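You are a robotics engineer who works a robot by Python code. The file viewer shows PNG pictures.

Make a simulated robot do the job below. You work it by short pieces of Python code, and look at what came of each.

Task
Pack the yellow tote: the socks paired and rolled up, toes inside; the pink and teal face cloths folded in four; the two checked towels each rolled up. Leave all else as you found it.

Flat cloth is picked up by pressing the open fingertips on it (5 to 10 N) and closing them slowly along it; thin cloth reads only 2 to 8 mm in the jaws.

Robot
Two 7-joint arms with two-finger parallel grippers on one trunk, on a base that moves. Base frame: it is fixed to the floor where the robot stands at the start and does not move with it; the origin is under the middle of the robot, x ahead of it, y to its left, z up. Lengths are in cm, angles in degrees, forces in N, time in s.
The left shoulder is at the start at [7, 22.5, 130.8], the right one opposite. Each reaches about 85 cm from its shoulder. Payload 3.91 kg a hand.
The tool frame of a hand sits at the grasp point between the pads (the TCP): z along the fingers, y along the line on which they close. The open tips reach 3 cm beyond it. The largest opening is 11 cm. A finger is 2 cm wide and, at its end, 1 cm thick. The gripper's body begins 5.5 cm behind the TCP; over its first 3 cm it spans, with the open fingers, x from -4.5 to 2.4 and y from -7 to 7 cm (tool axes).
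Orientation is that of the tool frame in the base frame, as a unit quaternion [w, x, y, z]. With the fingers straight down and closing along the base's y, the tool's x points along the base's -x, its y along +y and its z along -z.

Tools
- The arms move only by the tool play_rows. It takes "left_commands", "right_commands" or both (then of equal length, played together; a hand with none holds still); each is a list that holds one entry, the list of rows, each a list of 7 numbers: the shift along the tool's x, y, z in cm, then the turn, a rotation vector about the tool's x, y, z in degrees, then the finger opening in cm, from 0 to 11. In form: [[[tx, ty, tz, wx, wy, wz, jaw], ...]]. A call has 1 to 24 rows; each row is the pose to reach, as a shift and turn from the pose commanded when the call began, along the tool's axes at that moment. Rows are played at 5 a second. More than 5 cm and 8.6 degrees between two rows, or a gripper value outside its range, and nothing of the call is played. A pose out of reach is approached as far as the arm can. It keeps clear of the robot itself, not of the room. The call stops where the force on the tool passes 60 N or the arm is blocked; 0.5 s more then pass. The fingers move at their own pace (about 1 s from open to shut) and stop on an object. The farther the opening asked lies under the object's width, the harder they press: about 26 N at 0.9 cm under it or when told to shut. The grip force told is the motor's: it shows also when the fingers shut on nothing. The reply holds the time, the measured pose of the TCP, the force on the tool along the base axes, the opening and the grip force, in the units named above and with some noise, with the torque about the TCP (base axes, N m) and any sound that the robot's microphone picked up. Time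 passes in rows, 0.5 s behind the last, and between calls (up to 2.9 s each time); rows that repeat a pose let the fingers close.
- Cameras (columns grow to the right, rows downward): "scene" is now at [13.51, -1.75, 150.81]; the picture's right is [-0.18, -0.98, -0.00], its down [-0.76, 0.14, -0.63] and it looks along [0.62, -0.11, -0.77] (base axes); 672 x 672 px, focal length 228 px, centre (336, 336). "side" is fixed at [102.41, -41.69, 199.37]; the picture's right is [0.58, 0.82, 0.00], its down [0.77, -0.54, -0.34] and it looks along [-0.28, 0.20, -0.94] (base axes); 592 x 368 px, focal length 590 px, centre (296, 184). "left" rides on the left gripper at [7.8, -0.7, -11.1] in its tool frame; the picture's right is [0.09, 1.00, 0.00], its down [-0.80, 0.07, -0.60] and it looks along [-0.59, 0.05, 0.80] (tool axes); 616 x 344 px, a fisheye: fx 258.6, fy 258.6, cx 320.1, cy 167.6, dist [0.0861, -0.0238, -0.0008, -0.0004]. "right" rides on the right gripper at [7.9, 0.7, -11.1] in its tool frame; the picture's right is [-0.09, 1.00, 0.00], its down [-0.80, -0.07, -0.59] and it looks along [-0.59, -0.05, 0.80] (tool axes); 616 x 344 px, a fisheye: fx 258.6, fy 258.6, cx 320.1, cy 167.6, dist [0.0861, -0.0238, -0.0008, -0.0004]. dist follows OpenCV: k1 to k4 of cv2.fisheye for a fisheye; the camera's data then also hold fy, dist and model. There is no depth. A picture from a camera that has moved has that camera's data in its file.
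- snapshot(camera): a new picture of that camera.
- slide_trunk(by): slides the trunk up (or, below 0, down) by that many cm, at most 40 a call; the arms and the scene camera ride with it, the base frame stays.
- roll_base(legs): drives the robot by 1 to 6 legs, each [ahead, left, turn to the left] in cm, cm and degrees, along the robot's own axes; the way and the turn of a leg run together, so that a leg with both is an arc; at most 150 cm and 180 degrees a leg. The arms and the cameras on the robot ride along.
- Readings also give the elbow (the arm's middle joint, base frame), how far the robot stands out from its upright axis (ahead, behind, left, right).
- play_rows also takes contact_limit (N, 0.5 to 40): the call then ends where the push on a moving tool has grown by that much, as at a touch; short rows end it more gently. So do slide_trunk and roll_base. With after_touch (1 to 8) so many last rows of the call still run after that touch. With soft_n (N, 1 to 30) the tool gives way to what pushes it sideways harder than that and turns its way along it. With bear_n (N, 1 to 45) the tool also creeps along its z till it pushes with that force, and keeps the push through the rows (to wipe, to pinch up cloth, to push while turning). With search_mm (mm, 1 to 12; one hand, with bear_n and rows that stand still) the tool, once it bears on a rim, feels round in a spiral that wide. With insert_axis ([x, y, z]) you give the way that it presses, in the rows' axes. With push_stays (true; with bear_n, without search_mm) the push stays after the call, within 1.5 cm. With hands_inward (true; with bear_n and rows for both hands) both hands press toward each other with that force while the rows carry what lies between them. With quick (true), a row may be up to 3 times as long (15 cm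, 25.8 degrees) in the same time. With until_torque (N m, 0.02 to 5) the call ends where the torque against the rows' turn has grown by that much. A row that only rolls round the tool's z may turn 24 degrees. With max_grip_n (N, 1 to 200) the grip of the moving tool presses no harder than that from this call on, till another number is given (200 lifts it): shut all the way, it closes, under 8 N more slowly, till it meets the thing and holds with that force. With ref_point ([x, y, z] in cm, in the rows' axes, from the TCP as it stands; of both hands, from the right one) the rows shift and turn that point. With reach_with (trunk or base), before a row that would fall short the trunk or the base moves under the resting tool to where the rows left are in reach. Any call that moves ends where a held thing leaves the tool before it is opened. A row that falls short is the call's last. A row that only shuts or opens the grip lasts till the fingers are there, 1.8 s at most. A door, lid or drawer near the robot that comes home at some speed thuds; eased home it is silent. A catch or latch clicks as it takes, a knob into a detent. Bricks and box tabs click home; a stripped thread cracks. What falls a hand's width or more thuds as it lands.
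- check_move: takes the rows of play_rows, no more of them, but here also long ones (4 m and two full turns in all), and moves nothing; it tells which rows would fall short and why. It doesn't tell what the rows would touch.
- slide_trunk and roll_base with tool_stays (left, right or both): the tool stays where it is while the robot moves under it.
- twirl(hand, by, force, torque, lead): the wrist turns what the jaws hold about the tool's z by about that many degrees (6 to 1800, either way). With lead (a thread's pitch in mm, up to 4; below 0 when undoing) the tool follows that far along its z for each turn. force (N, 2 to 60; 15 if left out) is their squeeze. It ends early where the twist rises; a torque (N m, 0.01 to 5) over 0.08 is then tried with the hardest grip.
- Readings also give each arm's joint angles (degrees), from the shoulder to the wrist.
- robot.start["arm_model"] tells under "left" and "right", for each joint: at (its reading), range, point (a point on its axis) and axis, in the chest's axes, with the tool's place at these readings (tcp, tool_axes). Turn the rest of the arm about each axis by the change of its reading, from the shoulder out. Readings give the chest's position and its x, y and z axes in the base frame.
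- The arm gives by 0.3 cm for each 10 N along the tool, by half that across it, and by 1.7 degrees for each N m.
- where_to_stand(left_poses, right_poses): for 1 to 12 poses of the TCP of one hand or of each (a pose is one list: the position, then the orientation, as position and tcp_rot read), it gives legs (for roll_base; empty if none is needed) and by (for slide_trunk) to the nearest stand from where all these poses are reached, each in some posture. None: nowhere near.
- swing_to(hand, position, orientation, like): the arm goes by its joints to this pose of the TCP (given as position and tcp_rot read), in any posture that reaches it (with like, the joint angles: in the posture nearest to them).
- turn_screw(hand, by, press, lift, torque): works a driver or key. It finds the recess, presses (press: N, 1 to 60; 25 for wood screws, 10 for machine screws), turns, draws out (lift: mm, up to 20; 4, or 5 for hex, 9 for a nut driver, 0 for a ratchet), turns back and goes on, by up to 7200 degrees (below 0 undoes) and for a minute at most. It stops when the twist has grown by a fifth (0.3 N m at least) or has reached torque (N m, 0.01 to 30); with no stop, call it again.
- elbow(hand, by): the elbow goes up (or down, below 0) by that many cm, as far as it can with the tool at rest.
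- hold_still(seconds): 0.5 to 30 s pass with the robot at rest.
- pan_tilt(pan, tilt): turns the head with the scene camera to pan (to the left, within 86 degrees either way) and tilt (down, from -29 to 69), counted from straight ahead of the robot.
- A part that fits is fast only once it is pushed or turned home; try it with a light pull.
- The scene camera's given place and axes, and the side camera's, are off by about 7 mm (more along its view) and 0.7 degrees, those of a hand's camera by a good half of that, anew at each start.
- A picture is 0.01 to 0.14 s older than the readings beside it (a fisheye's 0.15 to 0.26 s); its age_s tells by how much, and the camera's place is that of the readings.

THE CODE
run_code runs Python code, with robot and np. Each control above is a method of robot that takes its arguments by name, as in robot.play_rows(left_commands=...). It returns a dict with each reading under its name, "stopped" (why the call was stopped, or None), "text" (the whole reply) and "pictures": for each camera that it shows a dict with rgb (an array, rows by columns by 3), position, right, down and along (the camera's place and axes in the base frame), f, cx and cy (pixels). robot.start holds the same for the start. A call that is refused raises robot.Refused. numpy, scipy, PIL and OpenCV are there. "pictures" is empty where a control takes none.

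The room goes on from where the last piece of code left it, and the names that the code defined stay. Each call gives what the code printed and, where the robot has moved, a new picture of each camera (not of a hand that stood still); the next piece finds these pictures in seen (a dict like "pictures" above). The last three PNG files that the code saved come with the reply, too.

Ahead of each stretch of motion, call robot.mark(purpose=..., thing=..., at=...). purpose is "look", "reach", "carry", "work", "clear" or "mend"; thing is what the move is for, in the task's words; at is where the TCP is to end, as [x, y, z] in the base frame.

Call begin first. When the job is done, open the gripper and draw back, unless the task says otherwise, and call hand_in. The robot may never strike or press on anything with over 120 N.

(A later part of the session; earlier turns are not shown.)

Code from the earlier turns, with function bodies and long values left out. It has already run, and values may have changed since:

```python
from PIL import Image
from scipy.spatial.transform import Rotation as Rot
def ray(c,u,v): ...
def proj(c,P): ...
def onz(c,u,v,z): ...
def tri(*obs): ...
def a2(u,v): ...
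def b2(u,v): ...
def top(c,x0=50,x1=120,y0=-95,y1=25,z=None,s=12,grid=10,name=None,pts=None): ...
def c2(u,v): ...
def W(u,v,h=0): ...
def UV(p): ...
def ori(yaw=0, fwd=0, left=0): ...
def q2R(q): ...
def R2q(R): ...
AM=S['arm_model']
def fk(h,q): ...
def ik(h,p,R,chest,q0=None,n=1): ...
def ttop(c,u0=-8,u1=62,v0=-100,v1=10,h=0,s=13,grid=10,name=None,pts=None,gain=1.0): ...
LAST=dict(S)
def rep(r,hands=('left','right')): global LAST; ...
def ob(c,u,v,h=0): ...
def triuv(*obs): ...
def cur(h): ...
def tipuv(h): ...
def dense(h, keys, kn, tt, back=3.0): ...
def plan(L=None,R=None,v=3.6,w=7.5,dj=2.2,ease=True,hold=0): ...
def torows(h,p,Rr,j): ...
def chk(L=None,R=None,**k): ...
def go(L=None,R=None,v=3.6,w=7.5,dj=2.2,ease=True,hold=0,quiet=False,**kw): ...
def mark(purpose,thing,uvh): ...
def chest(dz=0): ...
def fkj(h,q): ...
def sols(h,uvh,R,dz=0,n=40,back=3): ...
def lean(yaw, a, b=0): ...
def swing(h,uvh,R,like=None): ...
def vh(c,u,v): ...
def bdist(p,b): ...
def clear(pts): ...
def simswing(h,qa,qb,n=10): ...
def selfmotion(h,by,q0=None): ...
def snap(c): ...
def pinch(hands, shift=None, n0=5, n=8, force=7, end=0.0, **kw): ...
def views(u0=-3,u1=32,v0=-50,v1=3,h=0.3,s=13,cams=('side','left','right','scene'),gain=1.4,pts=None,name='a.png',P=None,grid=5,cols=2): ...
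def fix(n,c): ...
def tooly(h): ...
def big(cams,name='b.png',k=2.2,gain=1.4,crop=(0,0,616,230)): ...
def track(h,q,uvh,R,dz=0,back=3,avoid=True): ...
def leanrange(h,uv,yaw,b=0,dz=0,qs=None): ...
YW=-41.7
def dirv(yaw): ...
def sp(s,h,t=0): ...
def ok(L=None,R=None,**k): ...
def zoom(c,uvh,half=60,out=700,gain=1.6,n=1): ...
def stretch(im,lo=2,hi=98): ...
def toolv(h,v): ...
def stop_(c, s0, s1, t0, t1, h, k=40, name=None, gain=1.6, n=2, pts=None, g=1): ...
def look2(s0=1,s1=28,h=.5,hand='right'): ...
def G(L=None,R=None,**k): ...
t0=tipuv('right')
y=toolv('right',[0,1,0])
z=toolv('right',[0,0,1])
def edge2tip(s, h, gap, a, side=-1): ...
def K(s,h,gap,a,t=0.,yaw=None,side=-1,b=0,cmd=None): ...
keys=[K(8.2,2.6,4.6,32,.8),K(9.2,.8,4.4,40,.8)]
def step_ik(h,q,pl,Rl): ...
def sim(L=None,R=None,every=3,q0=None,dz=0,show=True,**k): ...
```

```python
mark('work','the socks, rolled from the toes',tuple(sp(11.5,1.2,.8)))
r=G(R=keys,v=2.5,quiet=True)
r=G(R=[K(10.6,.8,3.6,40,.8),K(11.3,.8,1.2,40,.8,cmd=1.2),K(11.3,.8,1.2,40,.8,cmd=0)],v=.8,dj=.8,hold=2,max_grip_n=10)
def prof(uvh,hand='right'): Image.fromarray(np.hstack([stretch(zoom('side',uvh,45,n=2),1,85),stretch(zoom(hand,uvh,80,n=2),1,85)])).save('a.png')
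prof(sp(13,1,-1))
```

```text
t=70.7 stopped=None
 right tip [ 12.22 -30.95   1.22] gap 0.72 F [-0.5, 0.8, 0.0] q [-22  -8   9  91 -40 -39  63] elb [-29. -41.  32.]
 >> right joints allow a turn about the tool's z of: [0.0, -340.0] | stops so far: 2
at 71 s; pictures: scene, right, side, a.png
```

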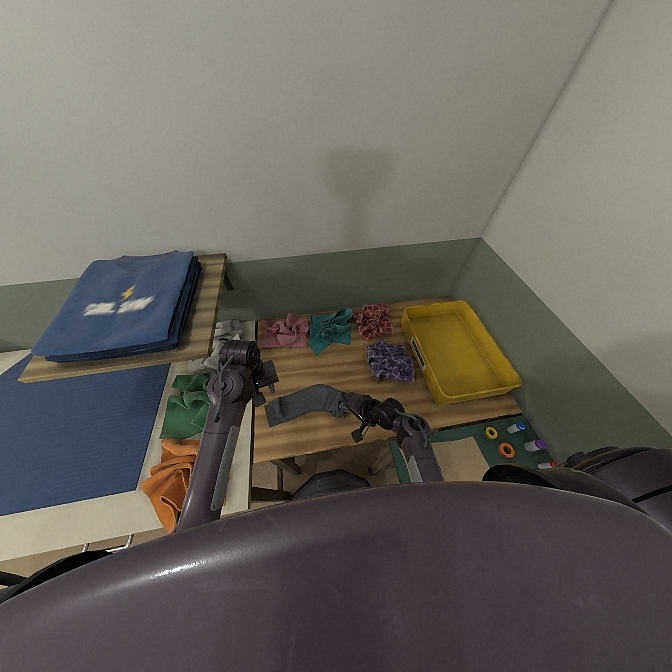

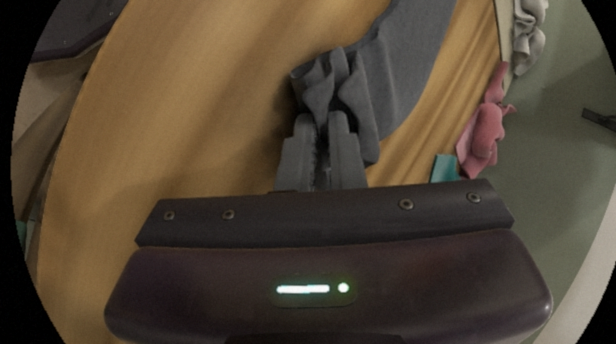

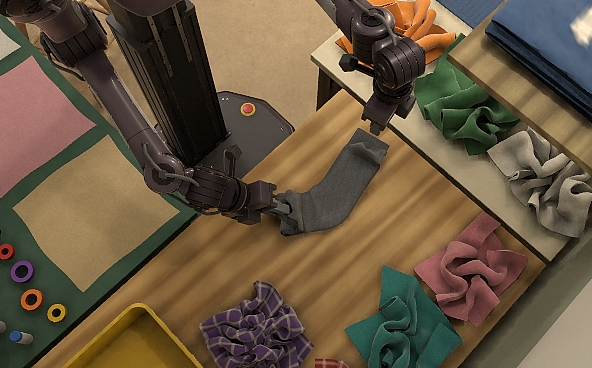

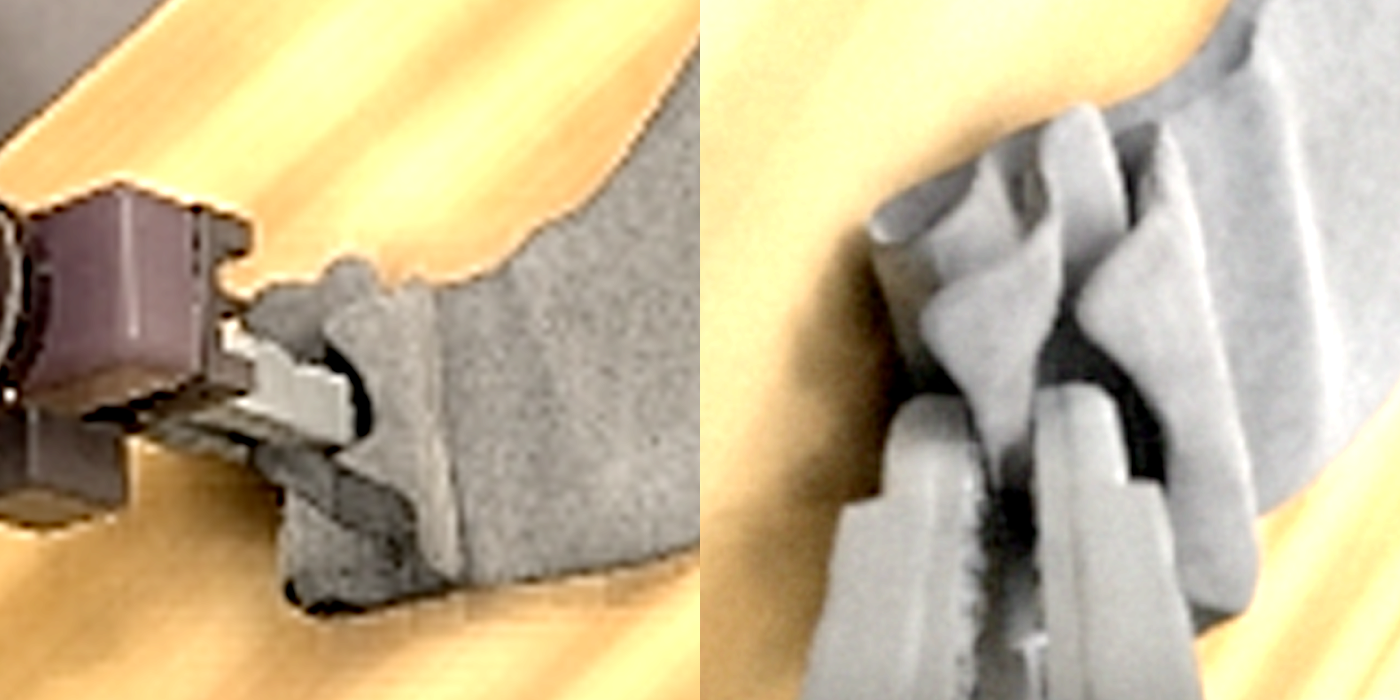

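```python
Lp=((12,1,13),ori(10,18),3.8)
_=sim(L=[Lp],every=9)
for a in (-20,-28,-35):
    fl=[(sp(12.3,3.3,.8),lean(YW,24),0),(sp(15,4.9,.6),lean(YW+3,-3),0),(sp(17.8,4.4,.2),lean(YW+8,a+3),0),(sp(18.8,3.2,0),lean(YW+10,a),0)]
    print(a,ok(L=[Lp]*4,R=fl))
```

```text
l 0 err 0.0 [ -6   2 -11 108  -2 -99  25] elb [-21.   1.  31.] (4.5, 'Lshelf', 4)
l 3 err 0.0 [-25   0   3 120  -7 -77  14] elb [-31.   0.  33.] (7.6, 'Lshelf', 4)
left worst (4.5, 'Lshelf', 4)
-20 11 rows: every row is in reach
-28 12 rows: right hand would fall short: row 11, 12 (row 11: the arm would meet the robot's body; short by 0.6 cm and 3.0 degrees; the last pose is in reach with the trunk moved by -20.0 cm)
-35 13 rows: right hand would fall short: row 12, 13 (row 12: the arm would meet the robot's body; short by 1.5 cm and 7.0 degrees; no clear posture reaches the last pose from here; it does with the base 7.1 cm ahead and 7.1 to the left; it does with the tool turned by [28.0, -12.0, 0.0] degrees about the base axes)
at 71 s; pictures: scene, side
```

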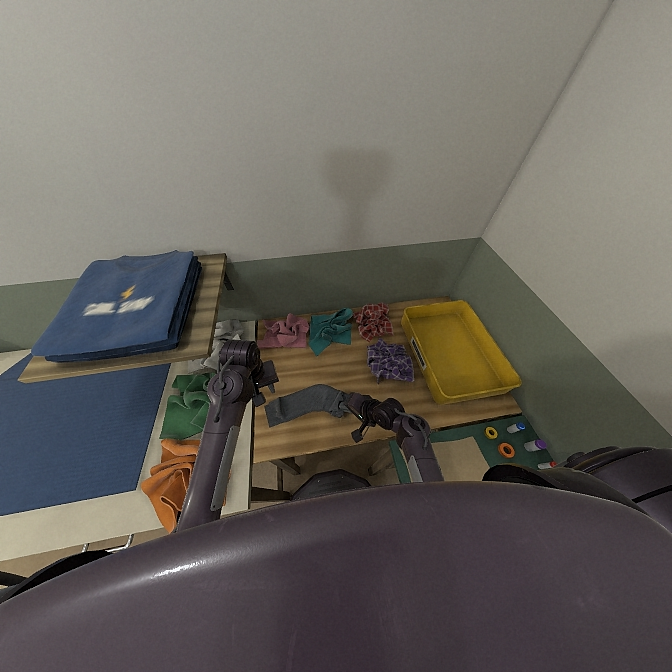

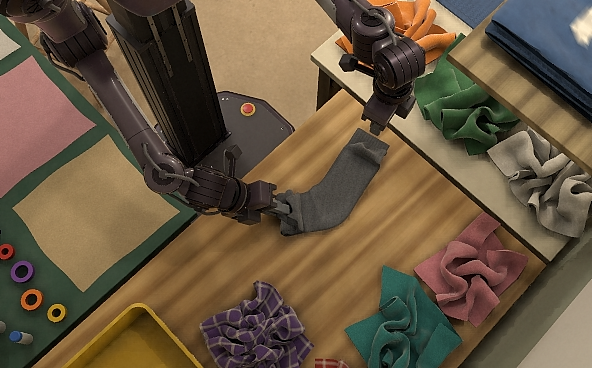

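```python
a=-22
fl=[(sp(12.3,3.3,.8),lean(YW,24),0),(sp(15,4.9,.6),lean(YW+3,-3),0),(sp(17.6,4.4,.2),lean(YW+8,a+3),0),(sp(18.4,3.4,0),lean(YW+10,a),0)]
l0=tipuv('left')
Lk=[(l0+(np.array(Lp[0])-l0)*f,ori(12.6-2.6*f,18*f),3.8) for f in (.25,.7,.95,1)]
mark('work','the socks, rolled from the toes',tuple(fl[-1][0]))
r=G(L=Lk,R=fl,v=1.8,w=6)
prof(sp(16,1,-1))
```

```text
t=74.7 stopped=None
 left tip [11.95  1.02 12.94] gap 3.83 F [0.8, -2.2, 1.6] q [-26  -2   4 120  -8 -76  13] elb [-31.  -1.  33.]
 right tip [ 16.04 -25.52   3.34] gap 0.67 F [-0.7, -0.6, -0.3] q [ 28 -10 -31  45 -47 -95 111] elb [ -5. -39.  36.]
 >> left joints allow a turn about the tool's z of: [300.0, -80.0] | right joints allow a turn about the tool's z of: [0.0, -240.0] | stops so far: 2
at 75 s; pictures: scene, right, left, side, a.png
```

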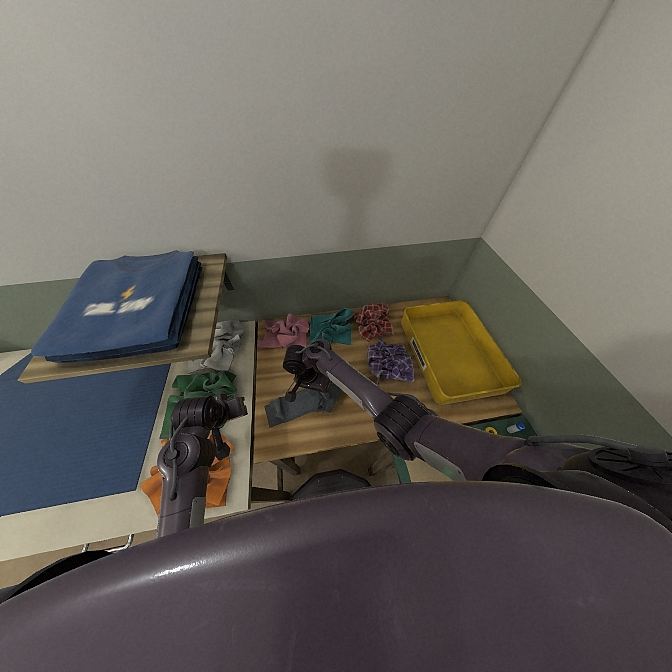

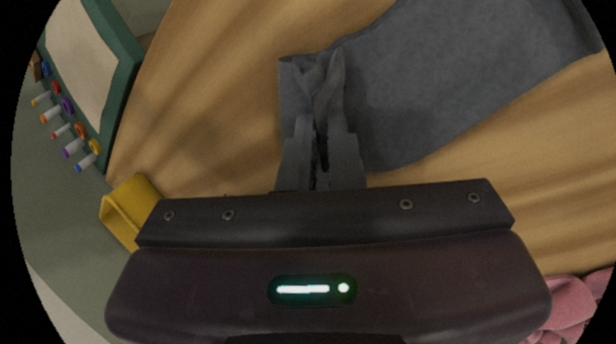

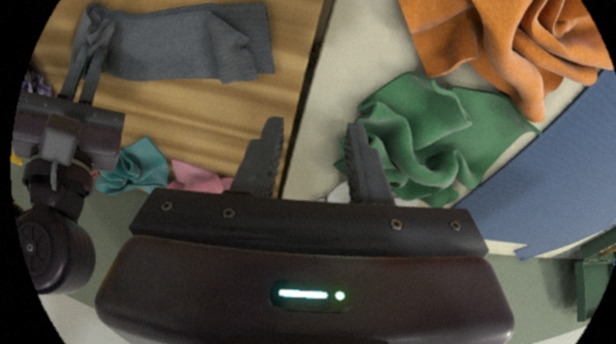

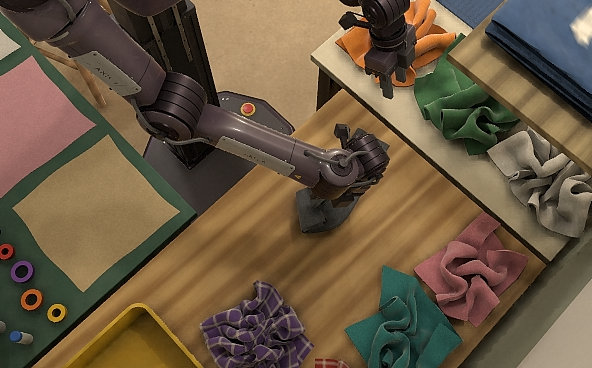

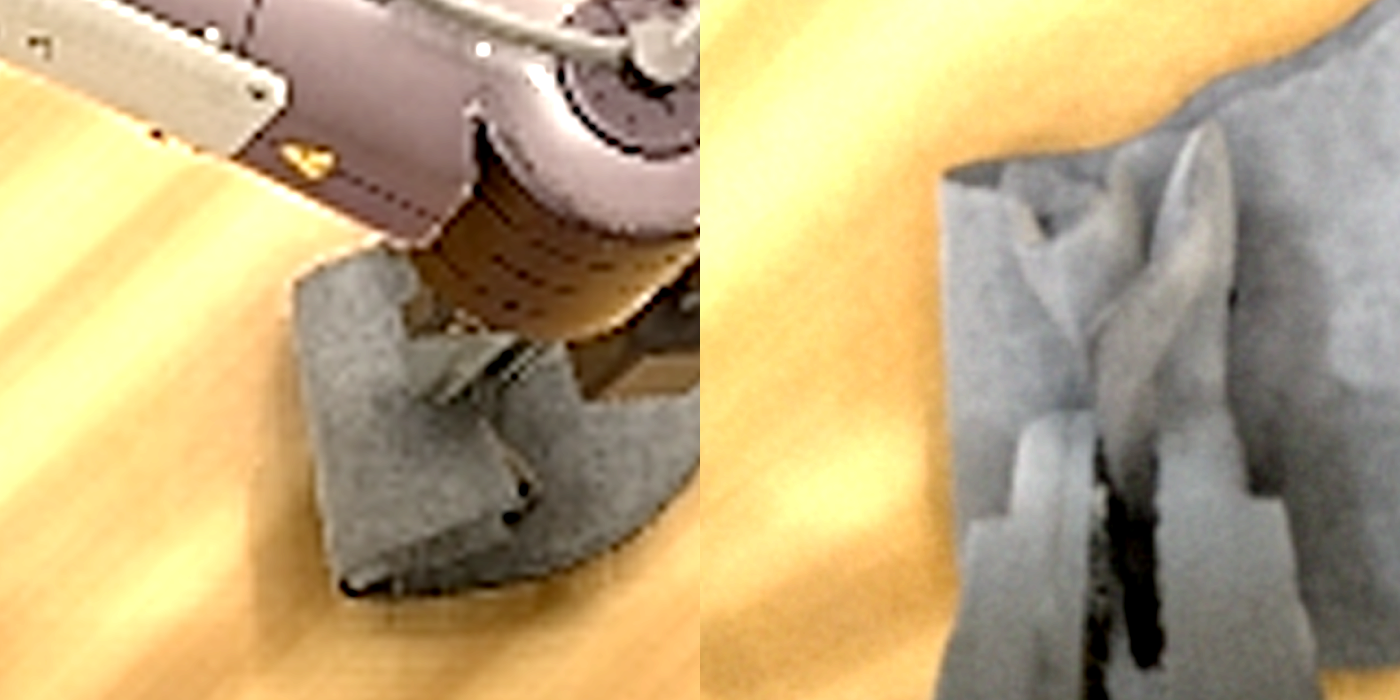

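```python
t0=tipuv('right');y=toolv('right',[0,1,0]);z=toolv('right',[0,0,1])
keys=[(t0+1.0*y+[0,0,0],lean(YW+10,-18),2.4),(t0+1.2*y-2.6*z+[0,0,.4],lean(YW+10,-10),3),(sp(16.5,7,.3),lean(YW+10,12),5.5)]
r=G(R=keys,v=2,dj=1.2)
look2(5,32,1.)
```

```text
t=77.0 stopped=None
 right tip [ 15.01 -27.28   7.02] gap 5.60 F [-0.9, 0.6, -0.7] q [  4   7 -20  89 -60 -72 112] elb [-16. -48.  31.]
 >> right joints allow a turn about the tool's z of: [130.0, -360.0] | stops so far: 2
at 77 s; pictures: scene, right, side, a.png
```

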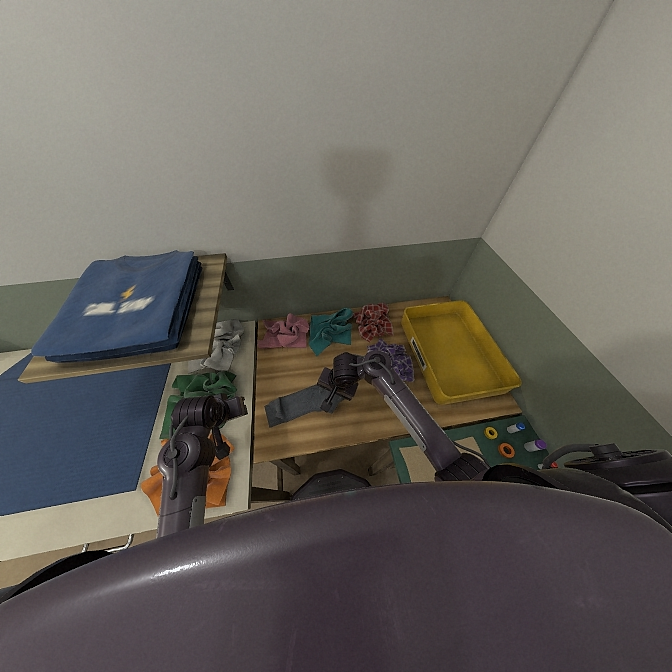

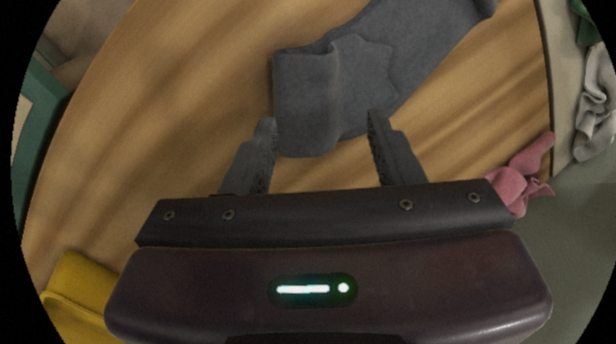

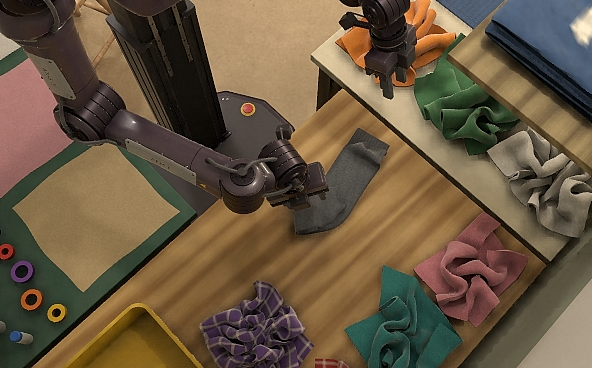

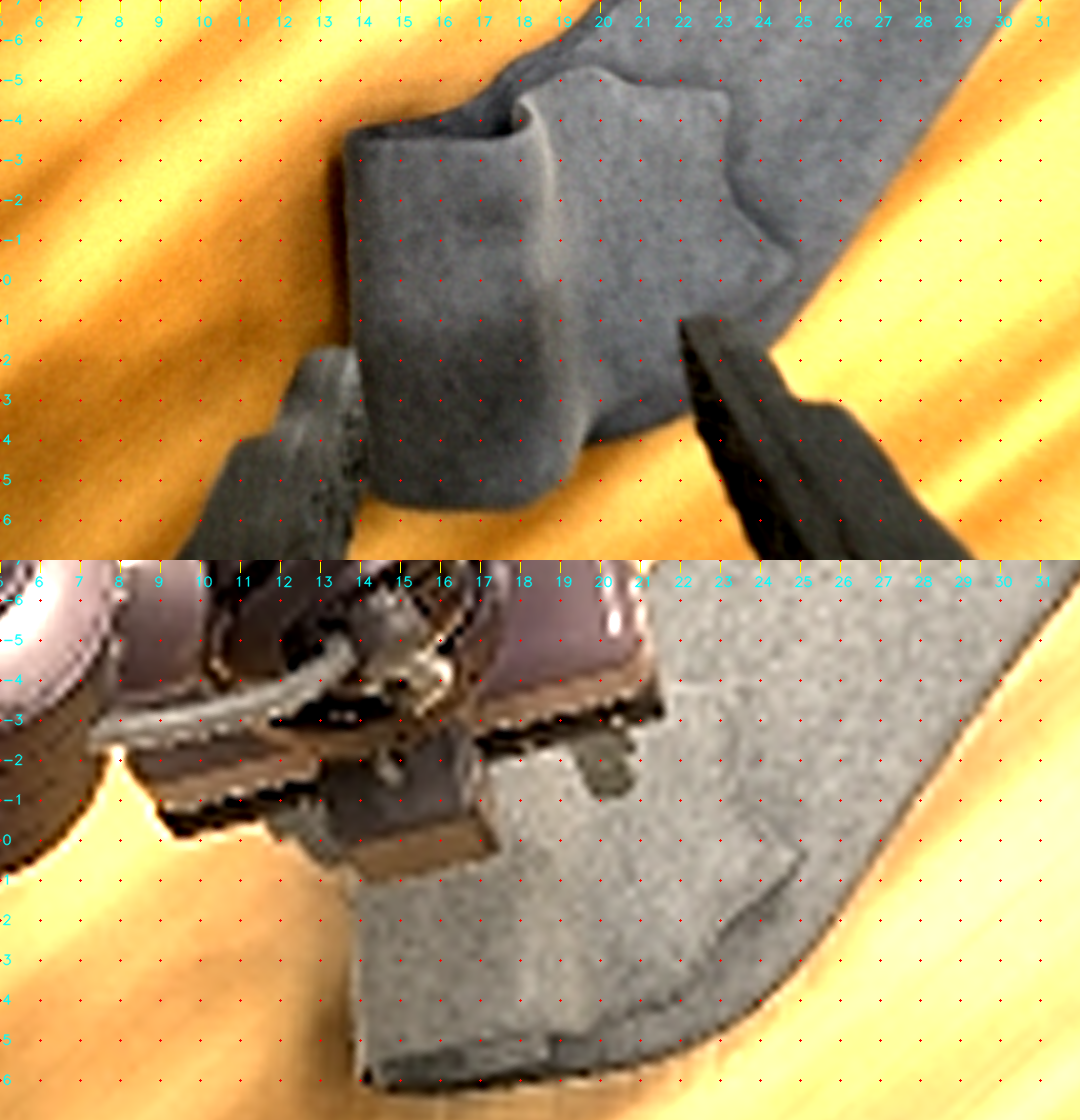

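```python
y2=YW+18
keys=[(sp(21.7,4.5,-1.8),lean(y2,-2),3.6),(sp(21.7,.75,-1.8),lean(y2,-4),3.6)]
mark('mend','the toe of the lower sock',tuple(keys[-1][0]))
r=G(R=keys,v=2.2,quiet=True)
t0=tipuv('right');y=toolv('right',[0,1,0])*[1,1,0]
r=G(R=[(t0-1.5*y+[0,0,-.05],None,0)],v=.5,dj=.8,hold=2,ease=False)
prof(sp(19,1,-1))
```

```text
t=81.1 stopped=None
 right tip [ 16.25 -23.27   0.74] gap 0.41 F [-0.3, -1.9, -0.5] q [ 21   0 -38  60 -47 -75 106] elb [ -7. -44.  33.]
 >> right joints allow a turn about the tool's z of: [130.0, -360.0] | stops so far: 2
at 81 s; pictures: scene, right, side, a.png
```

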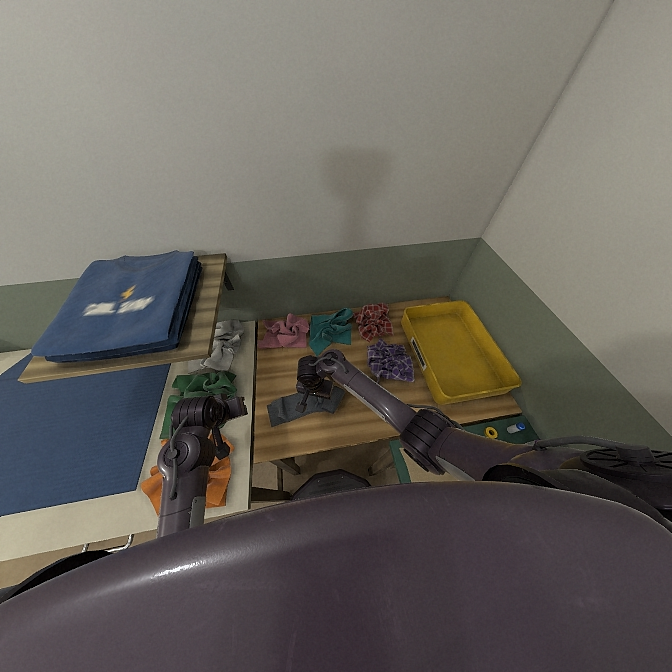

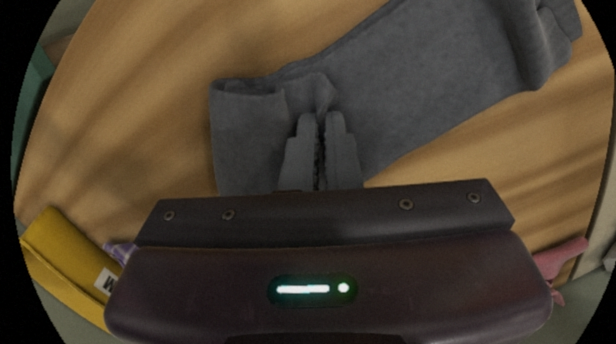

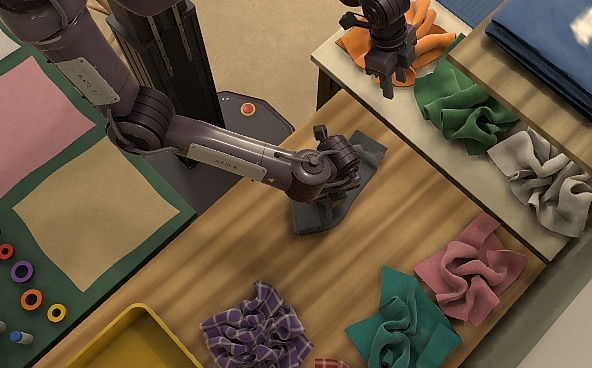

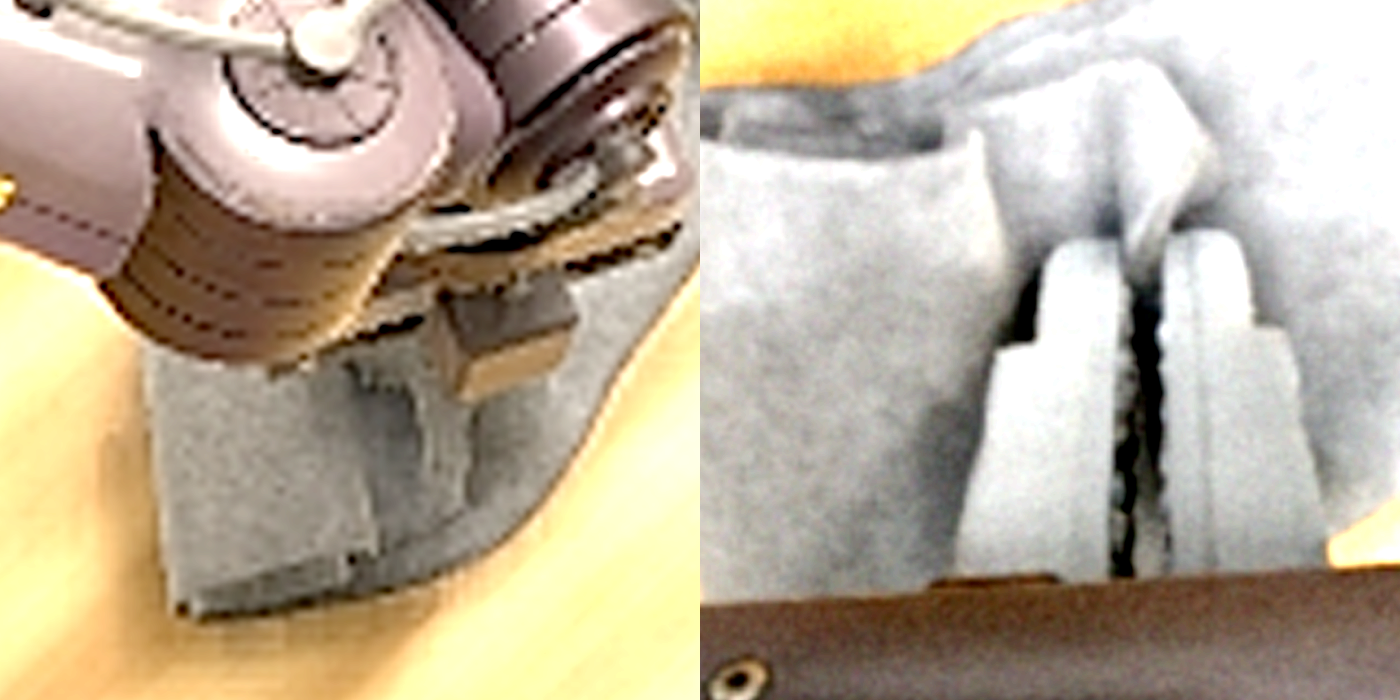

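```python
keys=[(sp(18,6,-.8),lean(YW+12,0),0),(sp(11,8,.2),lean(YW+3,12),0),(sp(5,3.5,.4),lean(YW,25),0),(sp(3.4,1.1,.4),lean(YW,30),0)]
mark('mend','the toe of the lower sock',tuple(keys[-1][0]))
r=G(R=keys,v=2.2)
look2(-2,26,.5)
```

```text
t=85.3 stopped=None
 right tip [  6.48 -36.95   1.08] gap 0.38 F [-0.1, -1.0, -0.5] q [-25  29 -16 101 -30 -32  98] elb [-29. -59.  36.]
 >> right joints allow a turn about the tool's z of: [110.0, -330.0] | stops so far: 2
at 85 s; pictures: scene, right, side, a.png
```

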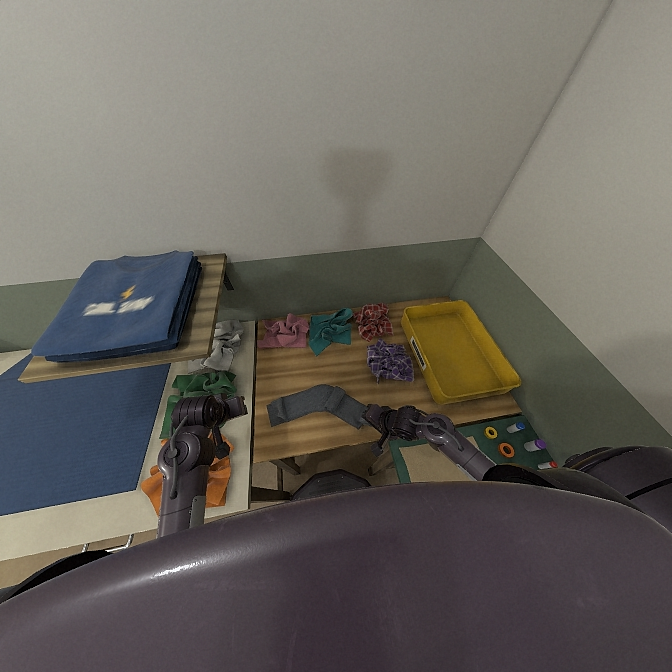

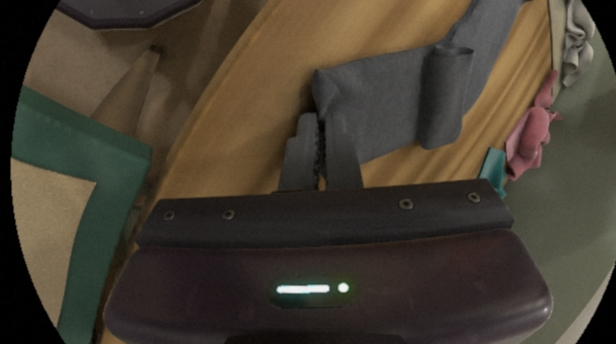

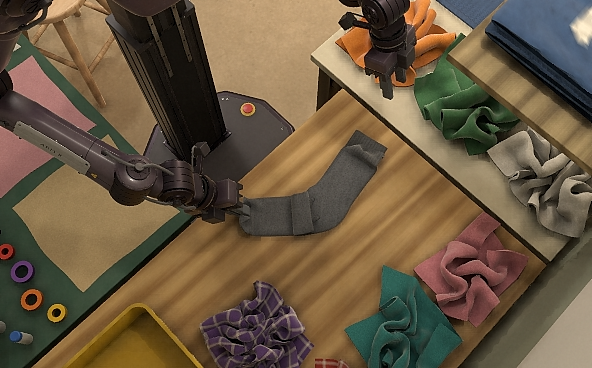

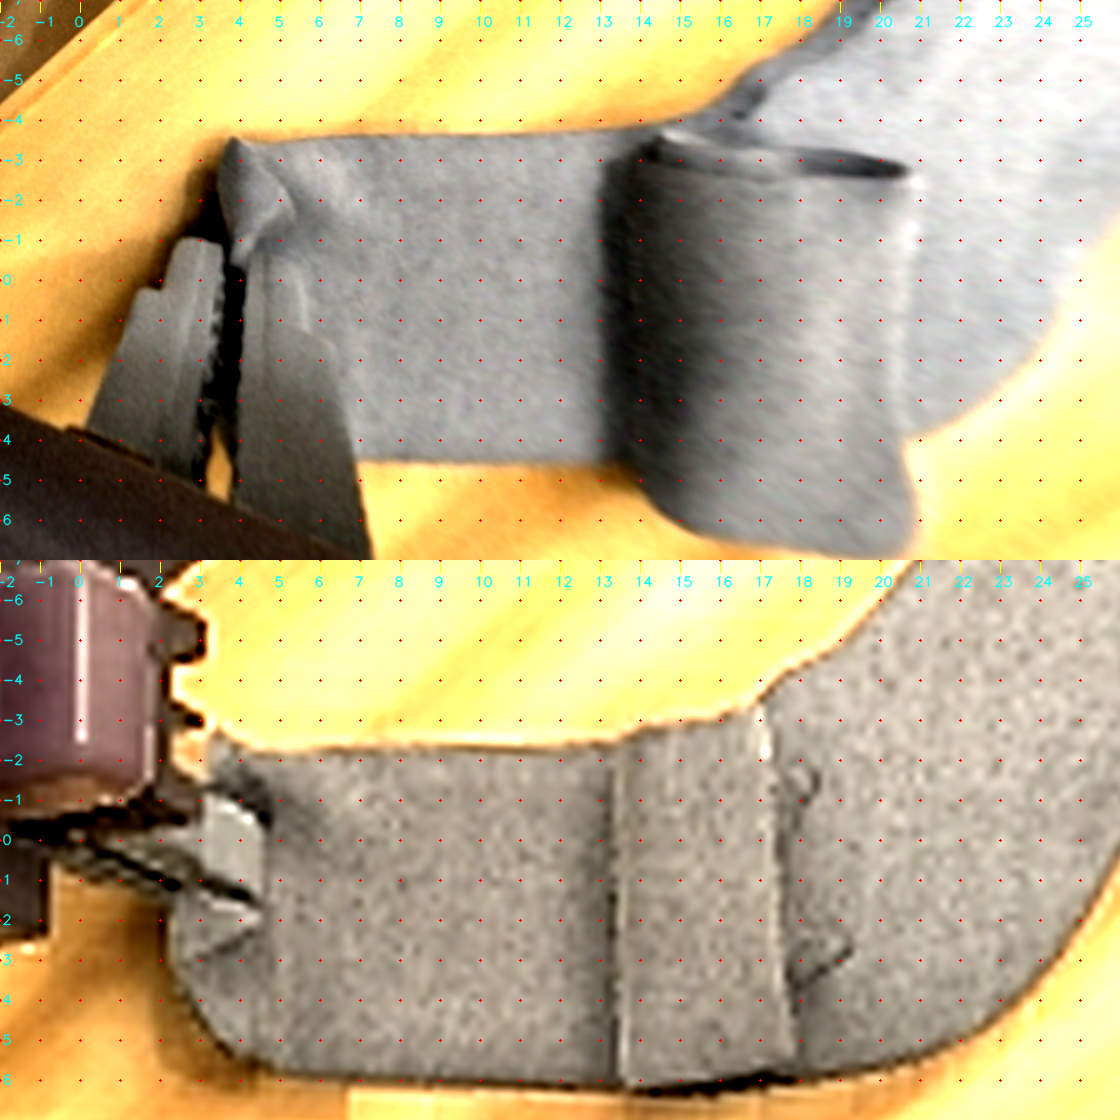

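```python
def G(L=None,R=None,minclear=2.0,**k):
    pk={a:k[a] for a in ('v','w','dj','ease','hold') if a in k}
    t=ok(L,R,**pk)
    if 'every row is in reach' not in t: raise RuntimeError(t)
    o=sim(L,R,show=False,**pk)
    for h in o:
        if o[h][1][0]<minclear: raise RuntimeError('clearance %s %s'%(h,o[h]))
    r=go(L,R,**k)
    if r['stopped'] or 'out of reach' in r['text'] or 'leant' in r['text']: raise RuntimeError(r['text'][-400:])
    return r
keys=[(sp(3.3,1.3,.4),lean(YW,28),2.2),(sp(3.2,4.5,.4),lean(YW,20),3.4),(sp(12,7,.2),lean(YW,5),3.8),(sp(20.8,4.5,0),lean(YW,-3),3.8),(sp(20.8,1.05,0),lean(YW,-3),3.8),(sp(16.3,1.0,0),lean(YW,-3),3.8)]
mark('mend','the toe of the upper sock',tuple(keys[-1][0]))
r=G(R=keys,v=2.2,dj=1.2)
look2(-2,26,.5)
```

```text
t=89.3 stopped=None
 right tip [ 14.65 -27.16   0.93] gap 3.68 F [-0.8, 1.3, 1.3] q [ 14   4 -31  69 -51 -78 121] elb [-11. -46.  32.]
 >> right joints allow a turn about the tool's z of: [130.0, -360.0] | stops so far: 2
at 90 s; pictures: scene, right, side, a.png
```

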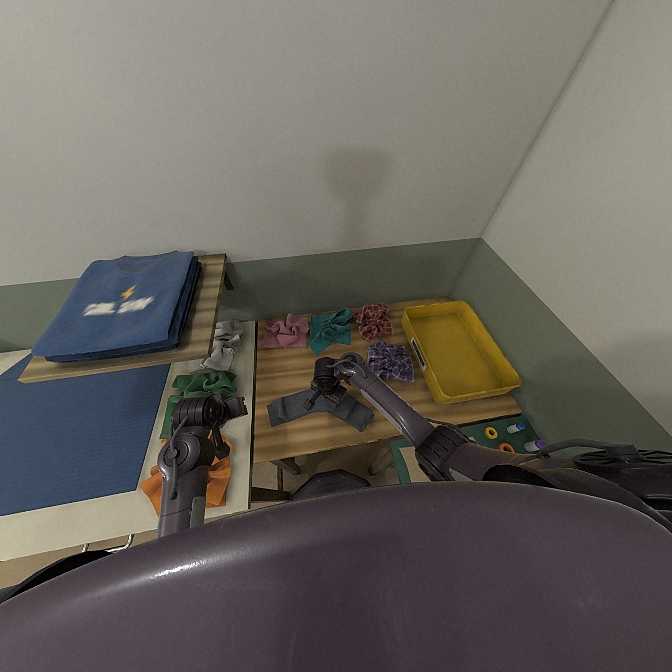

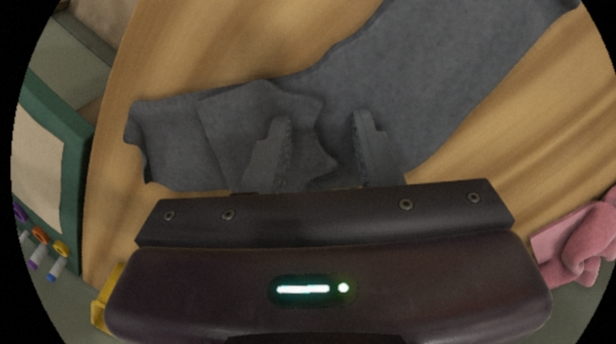

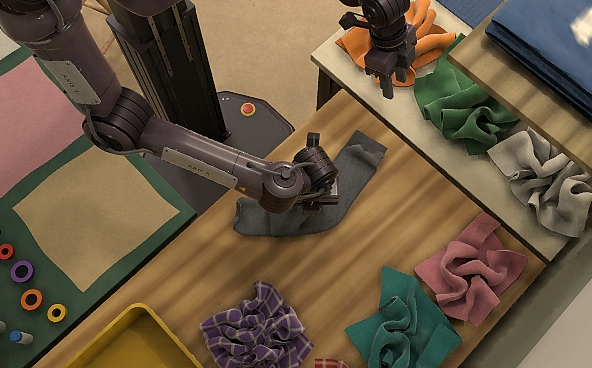

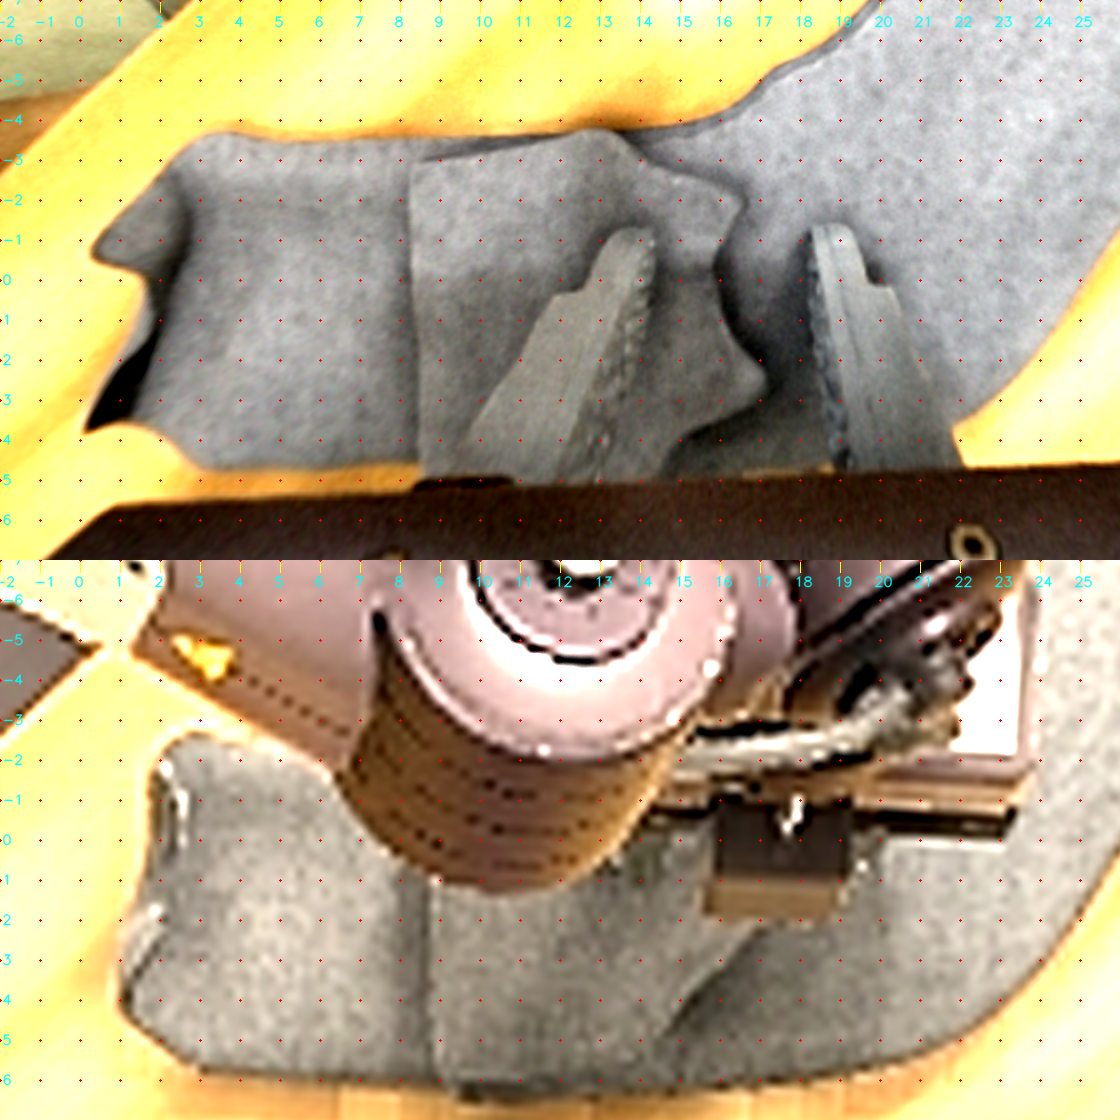

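```python
keys=[(sp(15.9,1.7,.2),lean(YW,-4),3.8),(sp(14.6,1.6,.4),lean(YW,-4),3.8),(sp(14.6,.75,.4),lean(YW,-4),3.8)]
r=G(R=keys,v=1.2,quiet=True)
r=G(R=[(sp(13.0,.72,.4),None,0)],v=.5,dj=.8,hold=2,ease=False)
if LAST['right_finger_gap']>.2:
    keys=[(sp(11.5,4,.4),lean(YW,-2),0),(sp(7.5,4.6,.4),lean(YW,3),0),(sp(4.8,2.4,.4),lean(YW,5),0),(sp(4.3,.9,.4),lean(YW,5),0)]
    r=G(R=keys,v=1.8)
look2(-2,26,.5)
```

```text
t=93.5 stopped=None
 right tip [ 12.79 -29.91   0.79] gap 0.38 F [-0.7, 0.9, 0.4] q [ 11   7 -29  74 -55 -78 124] elb [-12. -48.  32.]
 >> right joints allow a turn about the tool's z of: [150.0, -360.0] | stops so far: 2
t=96.6 stopped=None
 right tip [  6.88 -36.34   0.88] gap 0.41 F [-1.0, -0.3, -1.1] q [ -7  23 -25  95 -50 -65 120] elb [-21. -56.  33.]
 >> right joints allow a turn about the tool's z of: [150.0, -360.0] | stops so far: 2
at 97 s; pictures: scene, right, side, a.png
```

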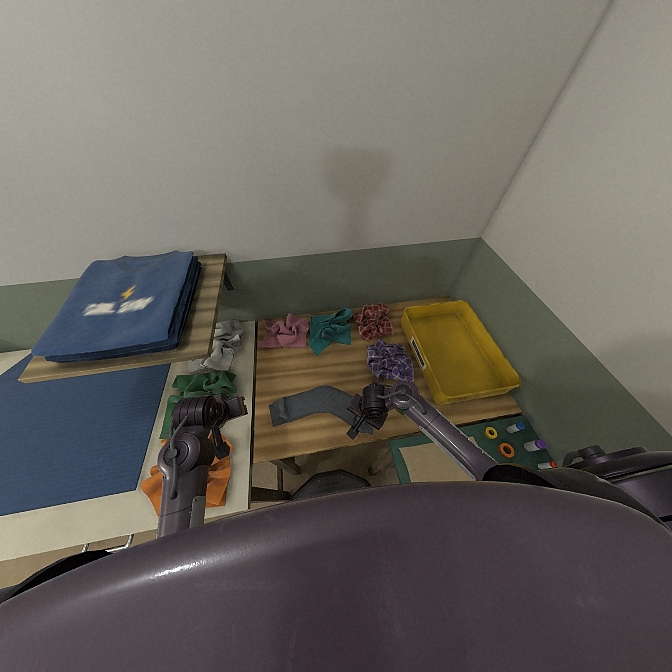

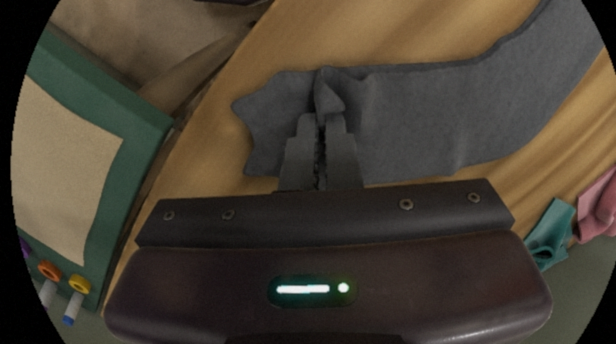

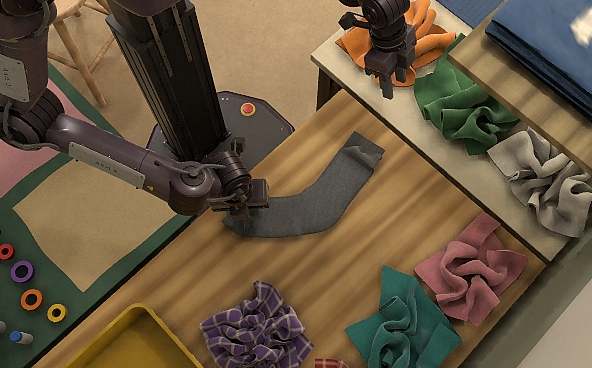

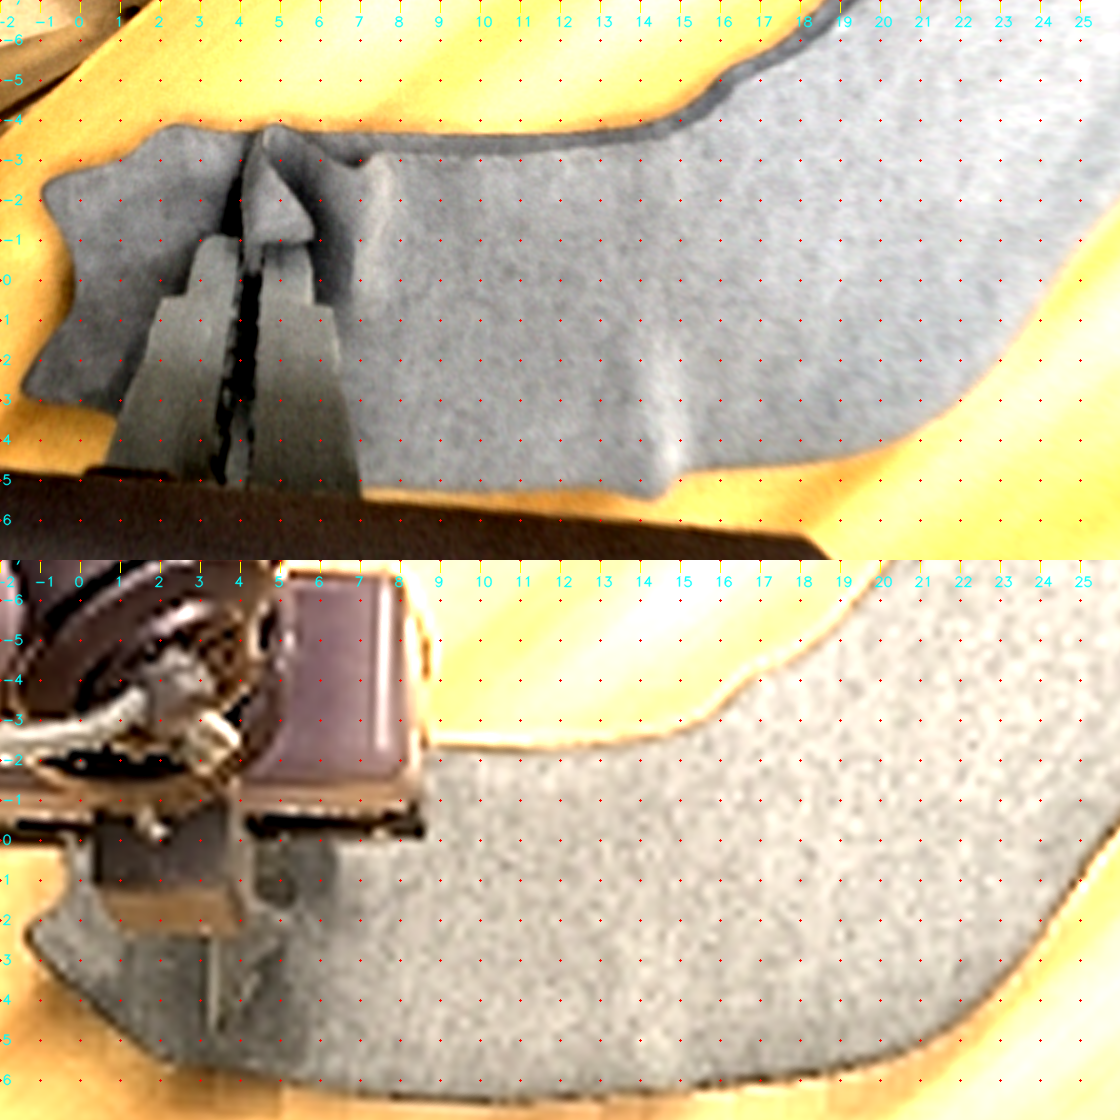

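```python
keys=[(sp(3.0,1.1,.4),lean(YW,8),0),(sp(2.6,1.5,.4),lean(YW,12),2),(sp(1.5,4.3,.4),lean(YW,24),3.2),K(-3,2.4,4.2,42,.4),K(-2,.85,4.2,46,.4)]
_=sim(R=keys,every=4)
mark('work','the socks, rolled from the toes',tuple(keys[-1][0]))
r=G(R=keys,v=1.8,dj=1.)
prof(sp(2,1,-1))
```

```text
r 0 err 0.0 [-10  28 -24  98 -47 -59 118] elb [-23. -58.  34.] (5.6, 'Rshelf', 1)
r 4 err 0.0 [-34  43 -15 108 -25 -19 106] elb [-31. -65.  41.] (0.5, 'Rshelf', 1)
r 6 err 0.0 [-34  40 -16  99 -21  -2 100] elb [-31. -64.  41.] (0.9, 'Rshelf', 1)
right worst (0.3, 'Rshelf', 1)
Traceback (most recent call last):
  File "code54", line 5, in <module>
    r=G(R=keys,v=1.8,dj=1.)
  File "code52", line 8, in G
    if o[h][1][0]<minclear: raise RuntimeError('clearance %s %s'%(h,o[h]))
                            ^^^^^^^^^^^^^^^^^^^^^^^^^^^^^^^^^^^^^^^^^^^^^^
RuntimeError: clearance right (array([-34.35441013,  39.92877374, -15.92910926,  99.21506103,
       -21.48892487,  -2.1261823 ,  99.6325514 ]), (0.3, 'Rshelf', 1), np.float64(0.0))
at 97 s; pictures: scene, side
```

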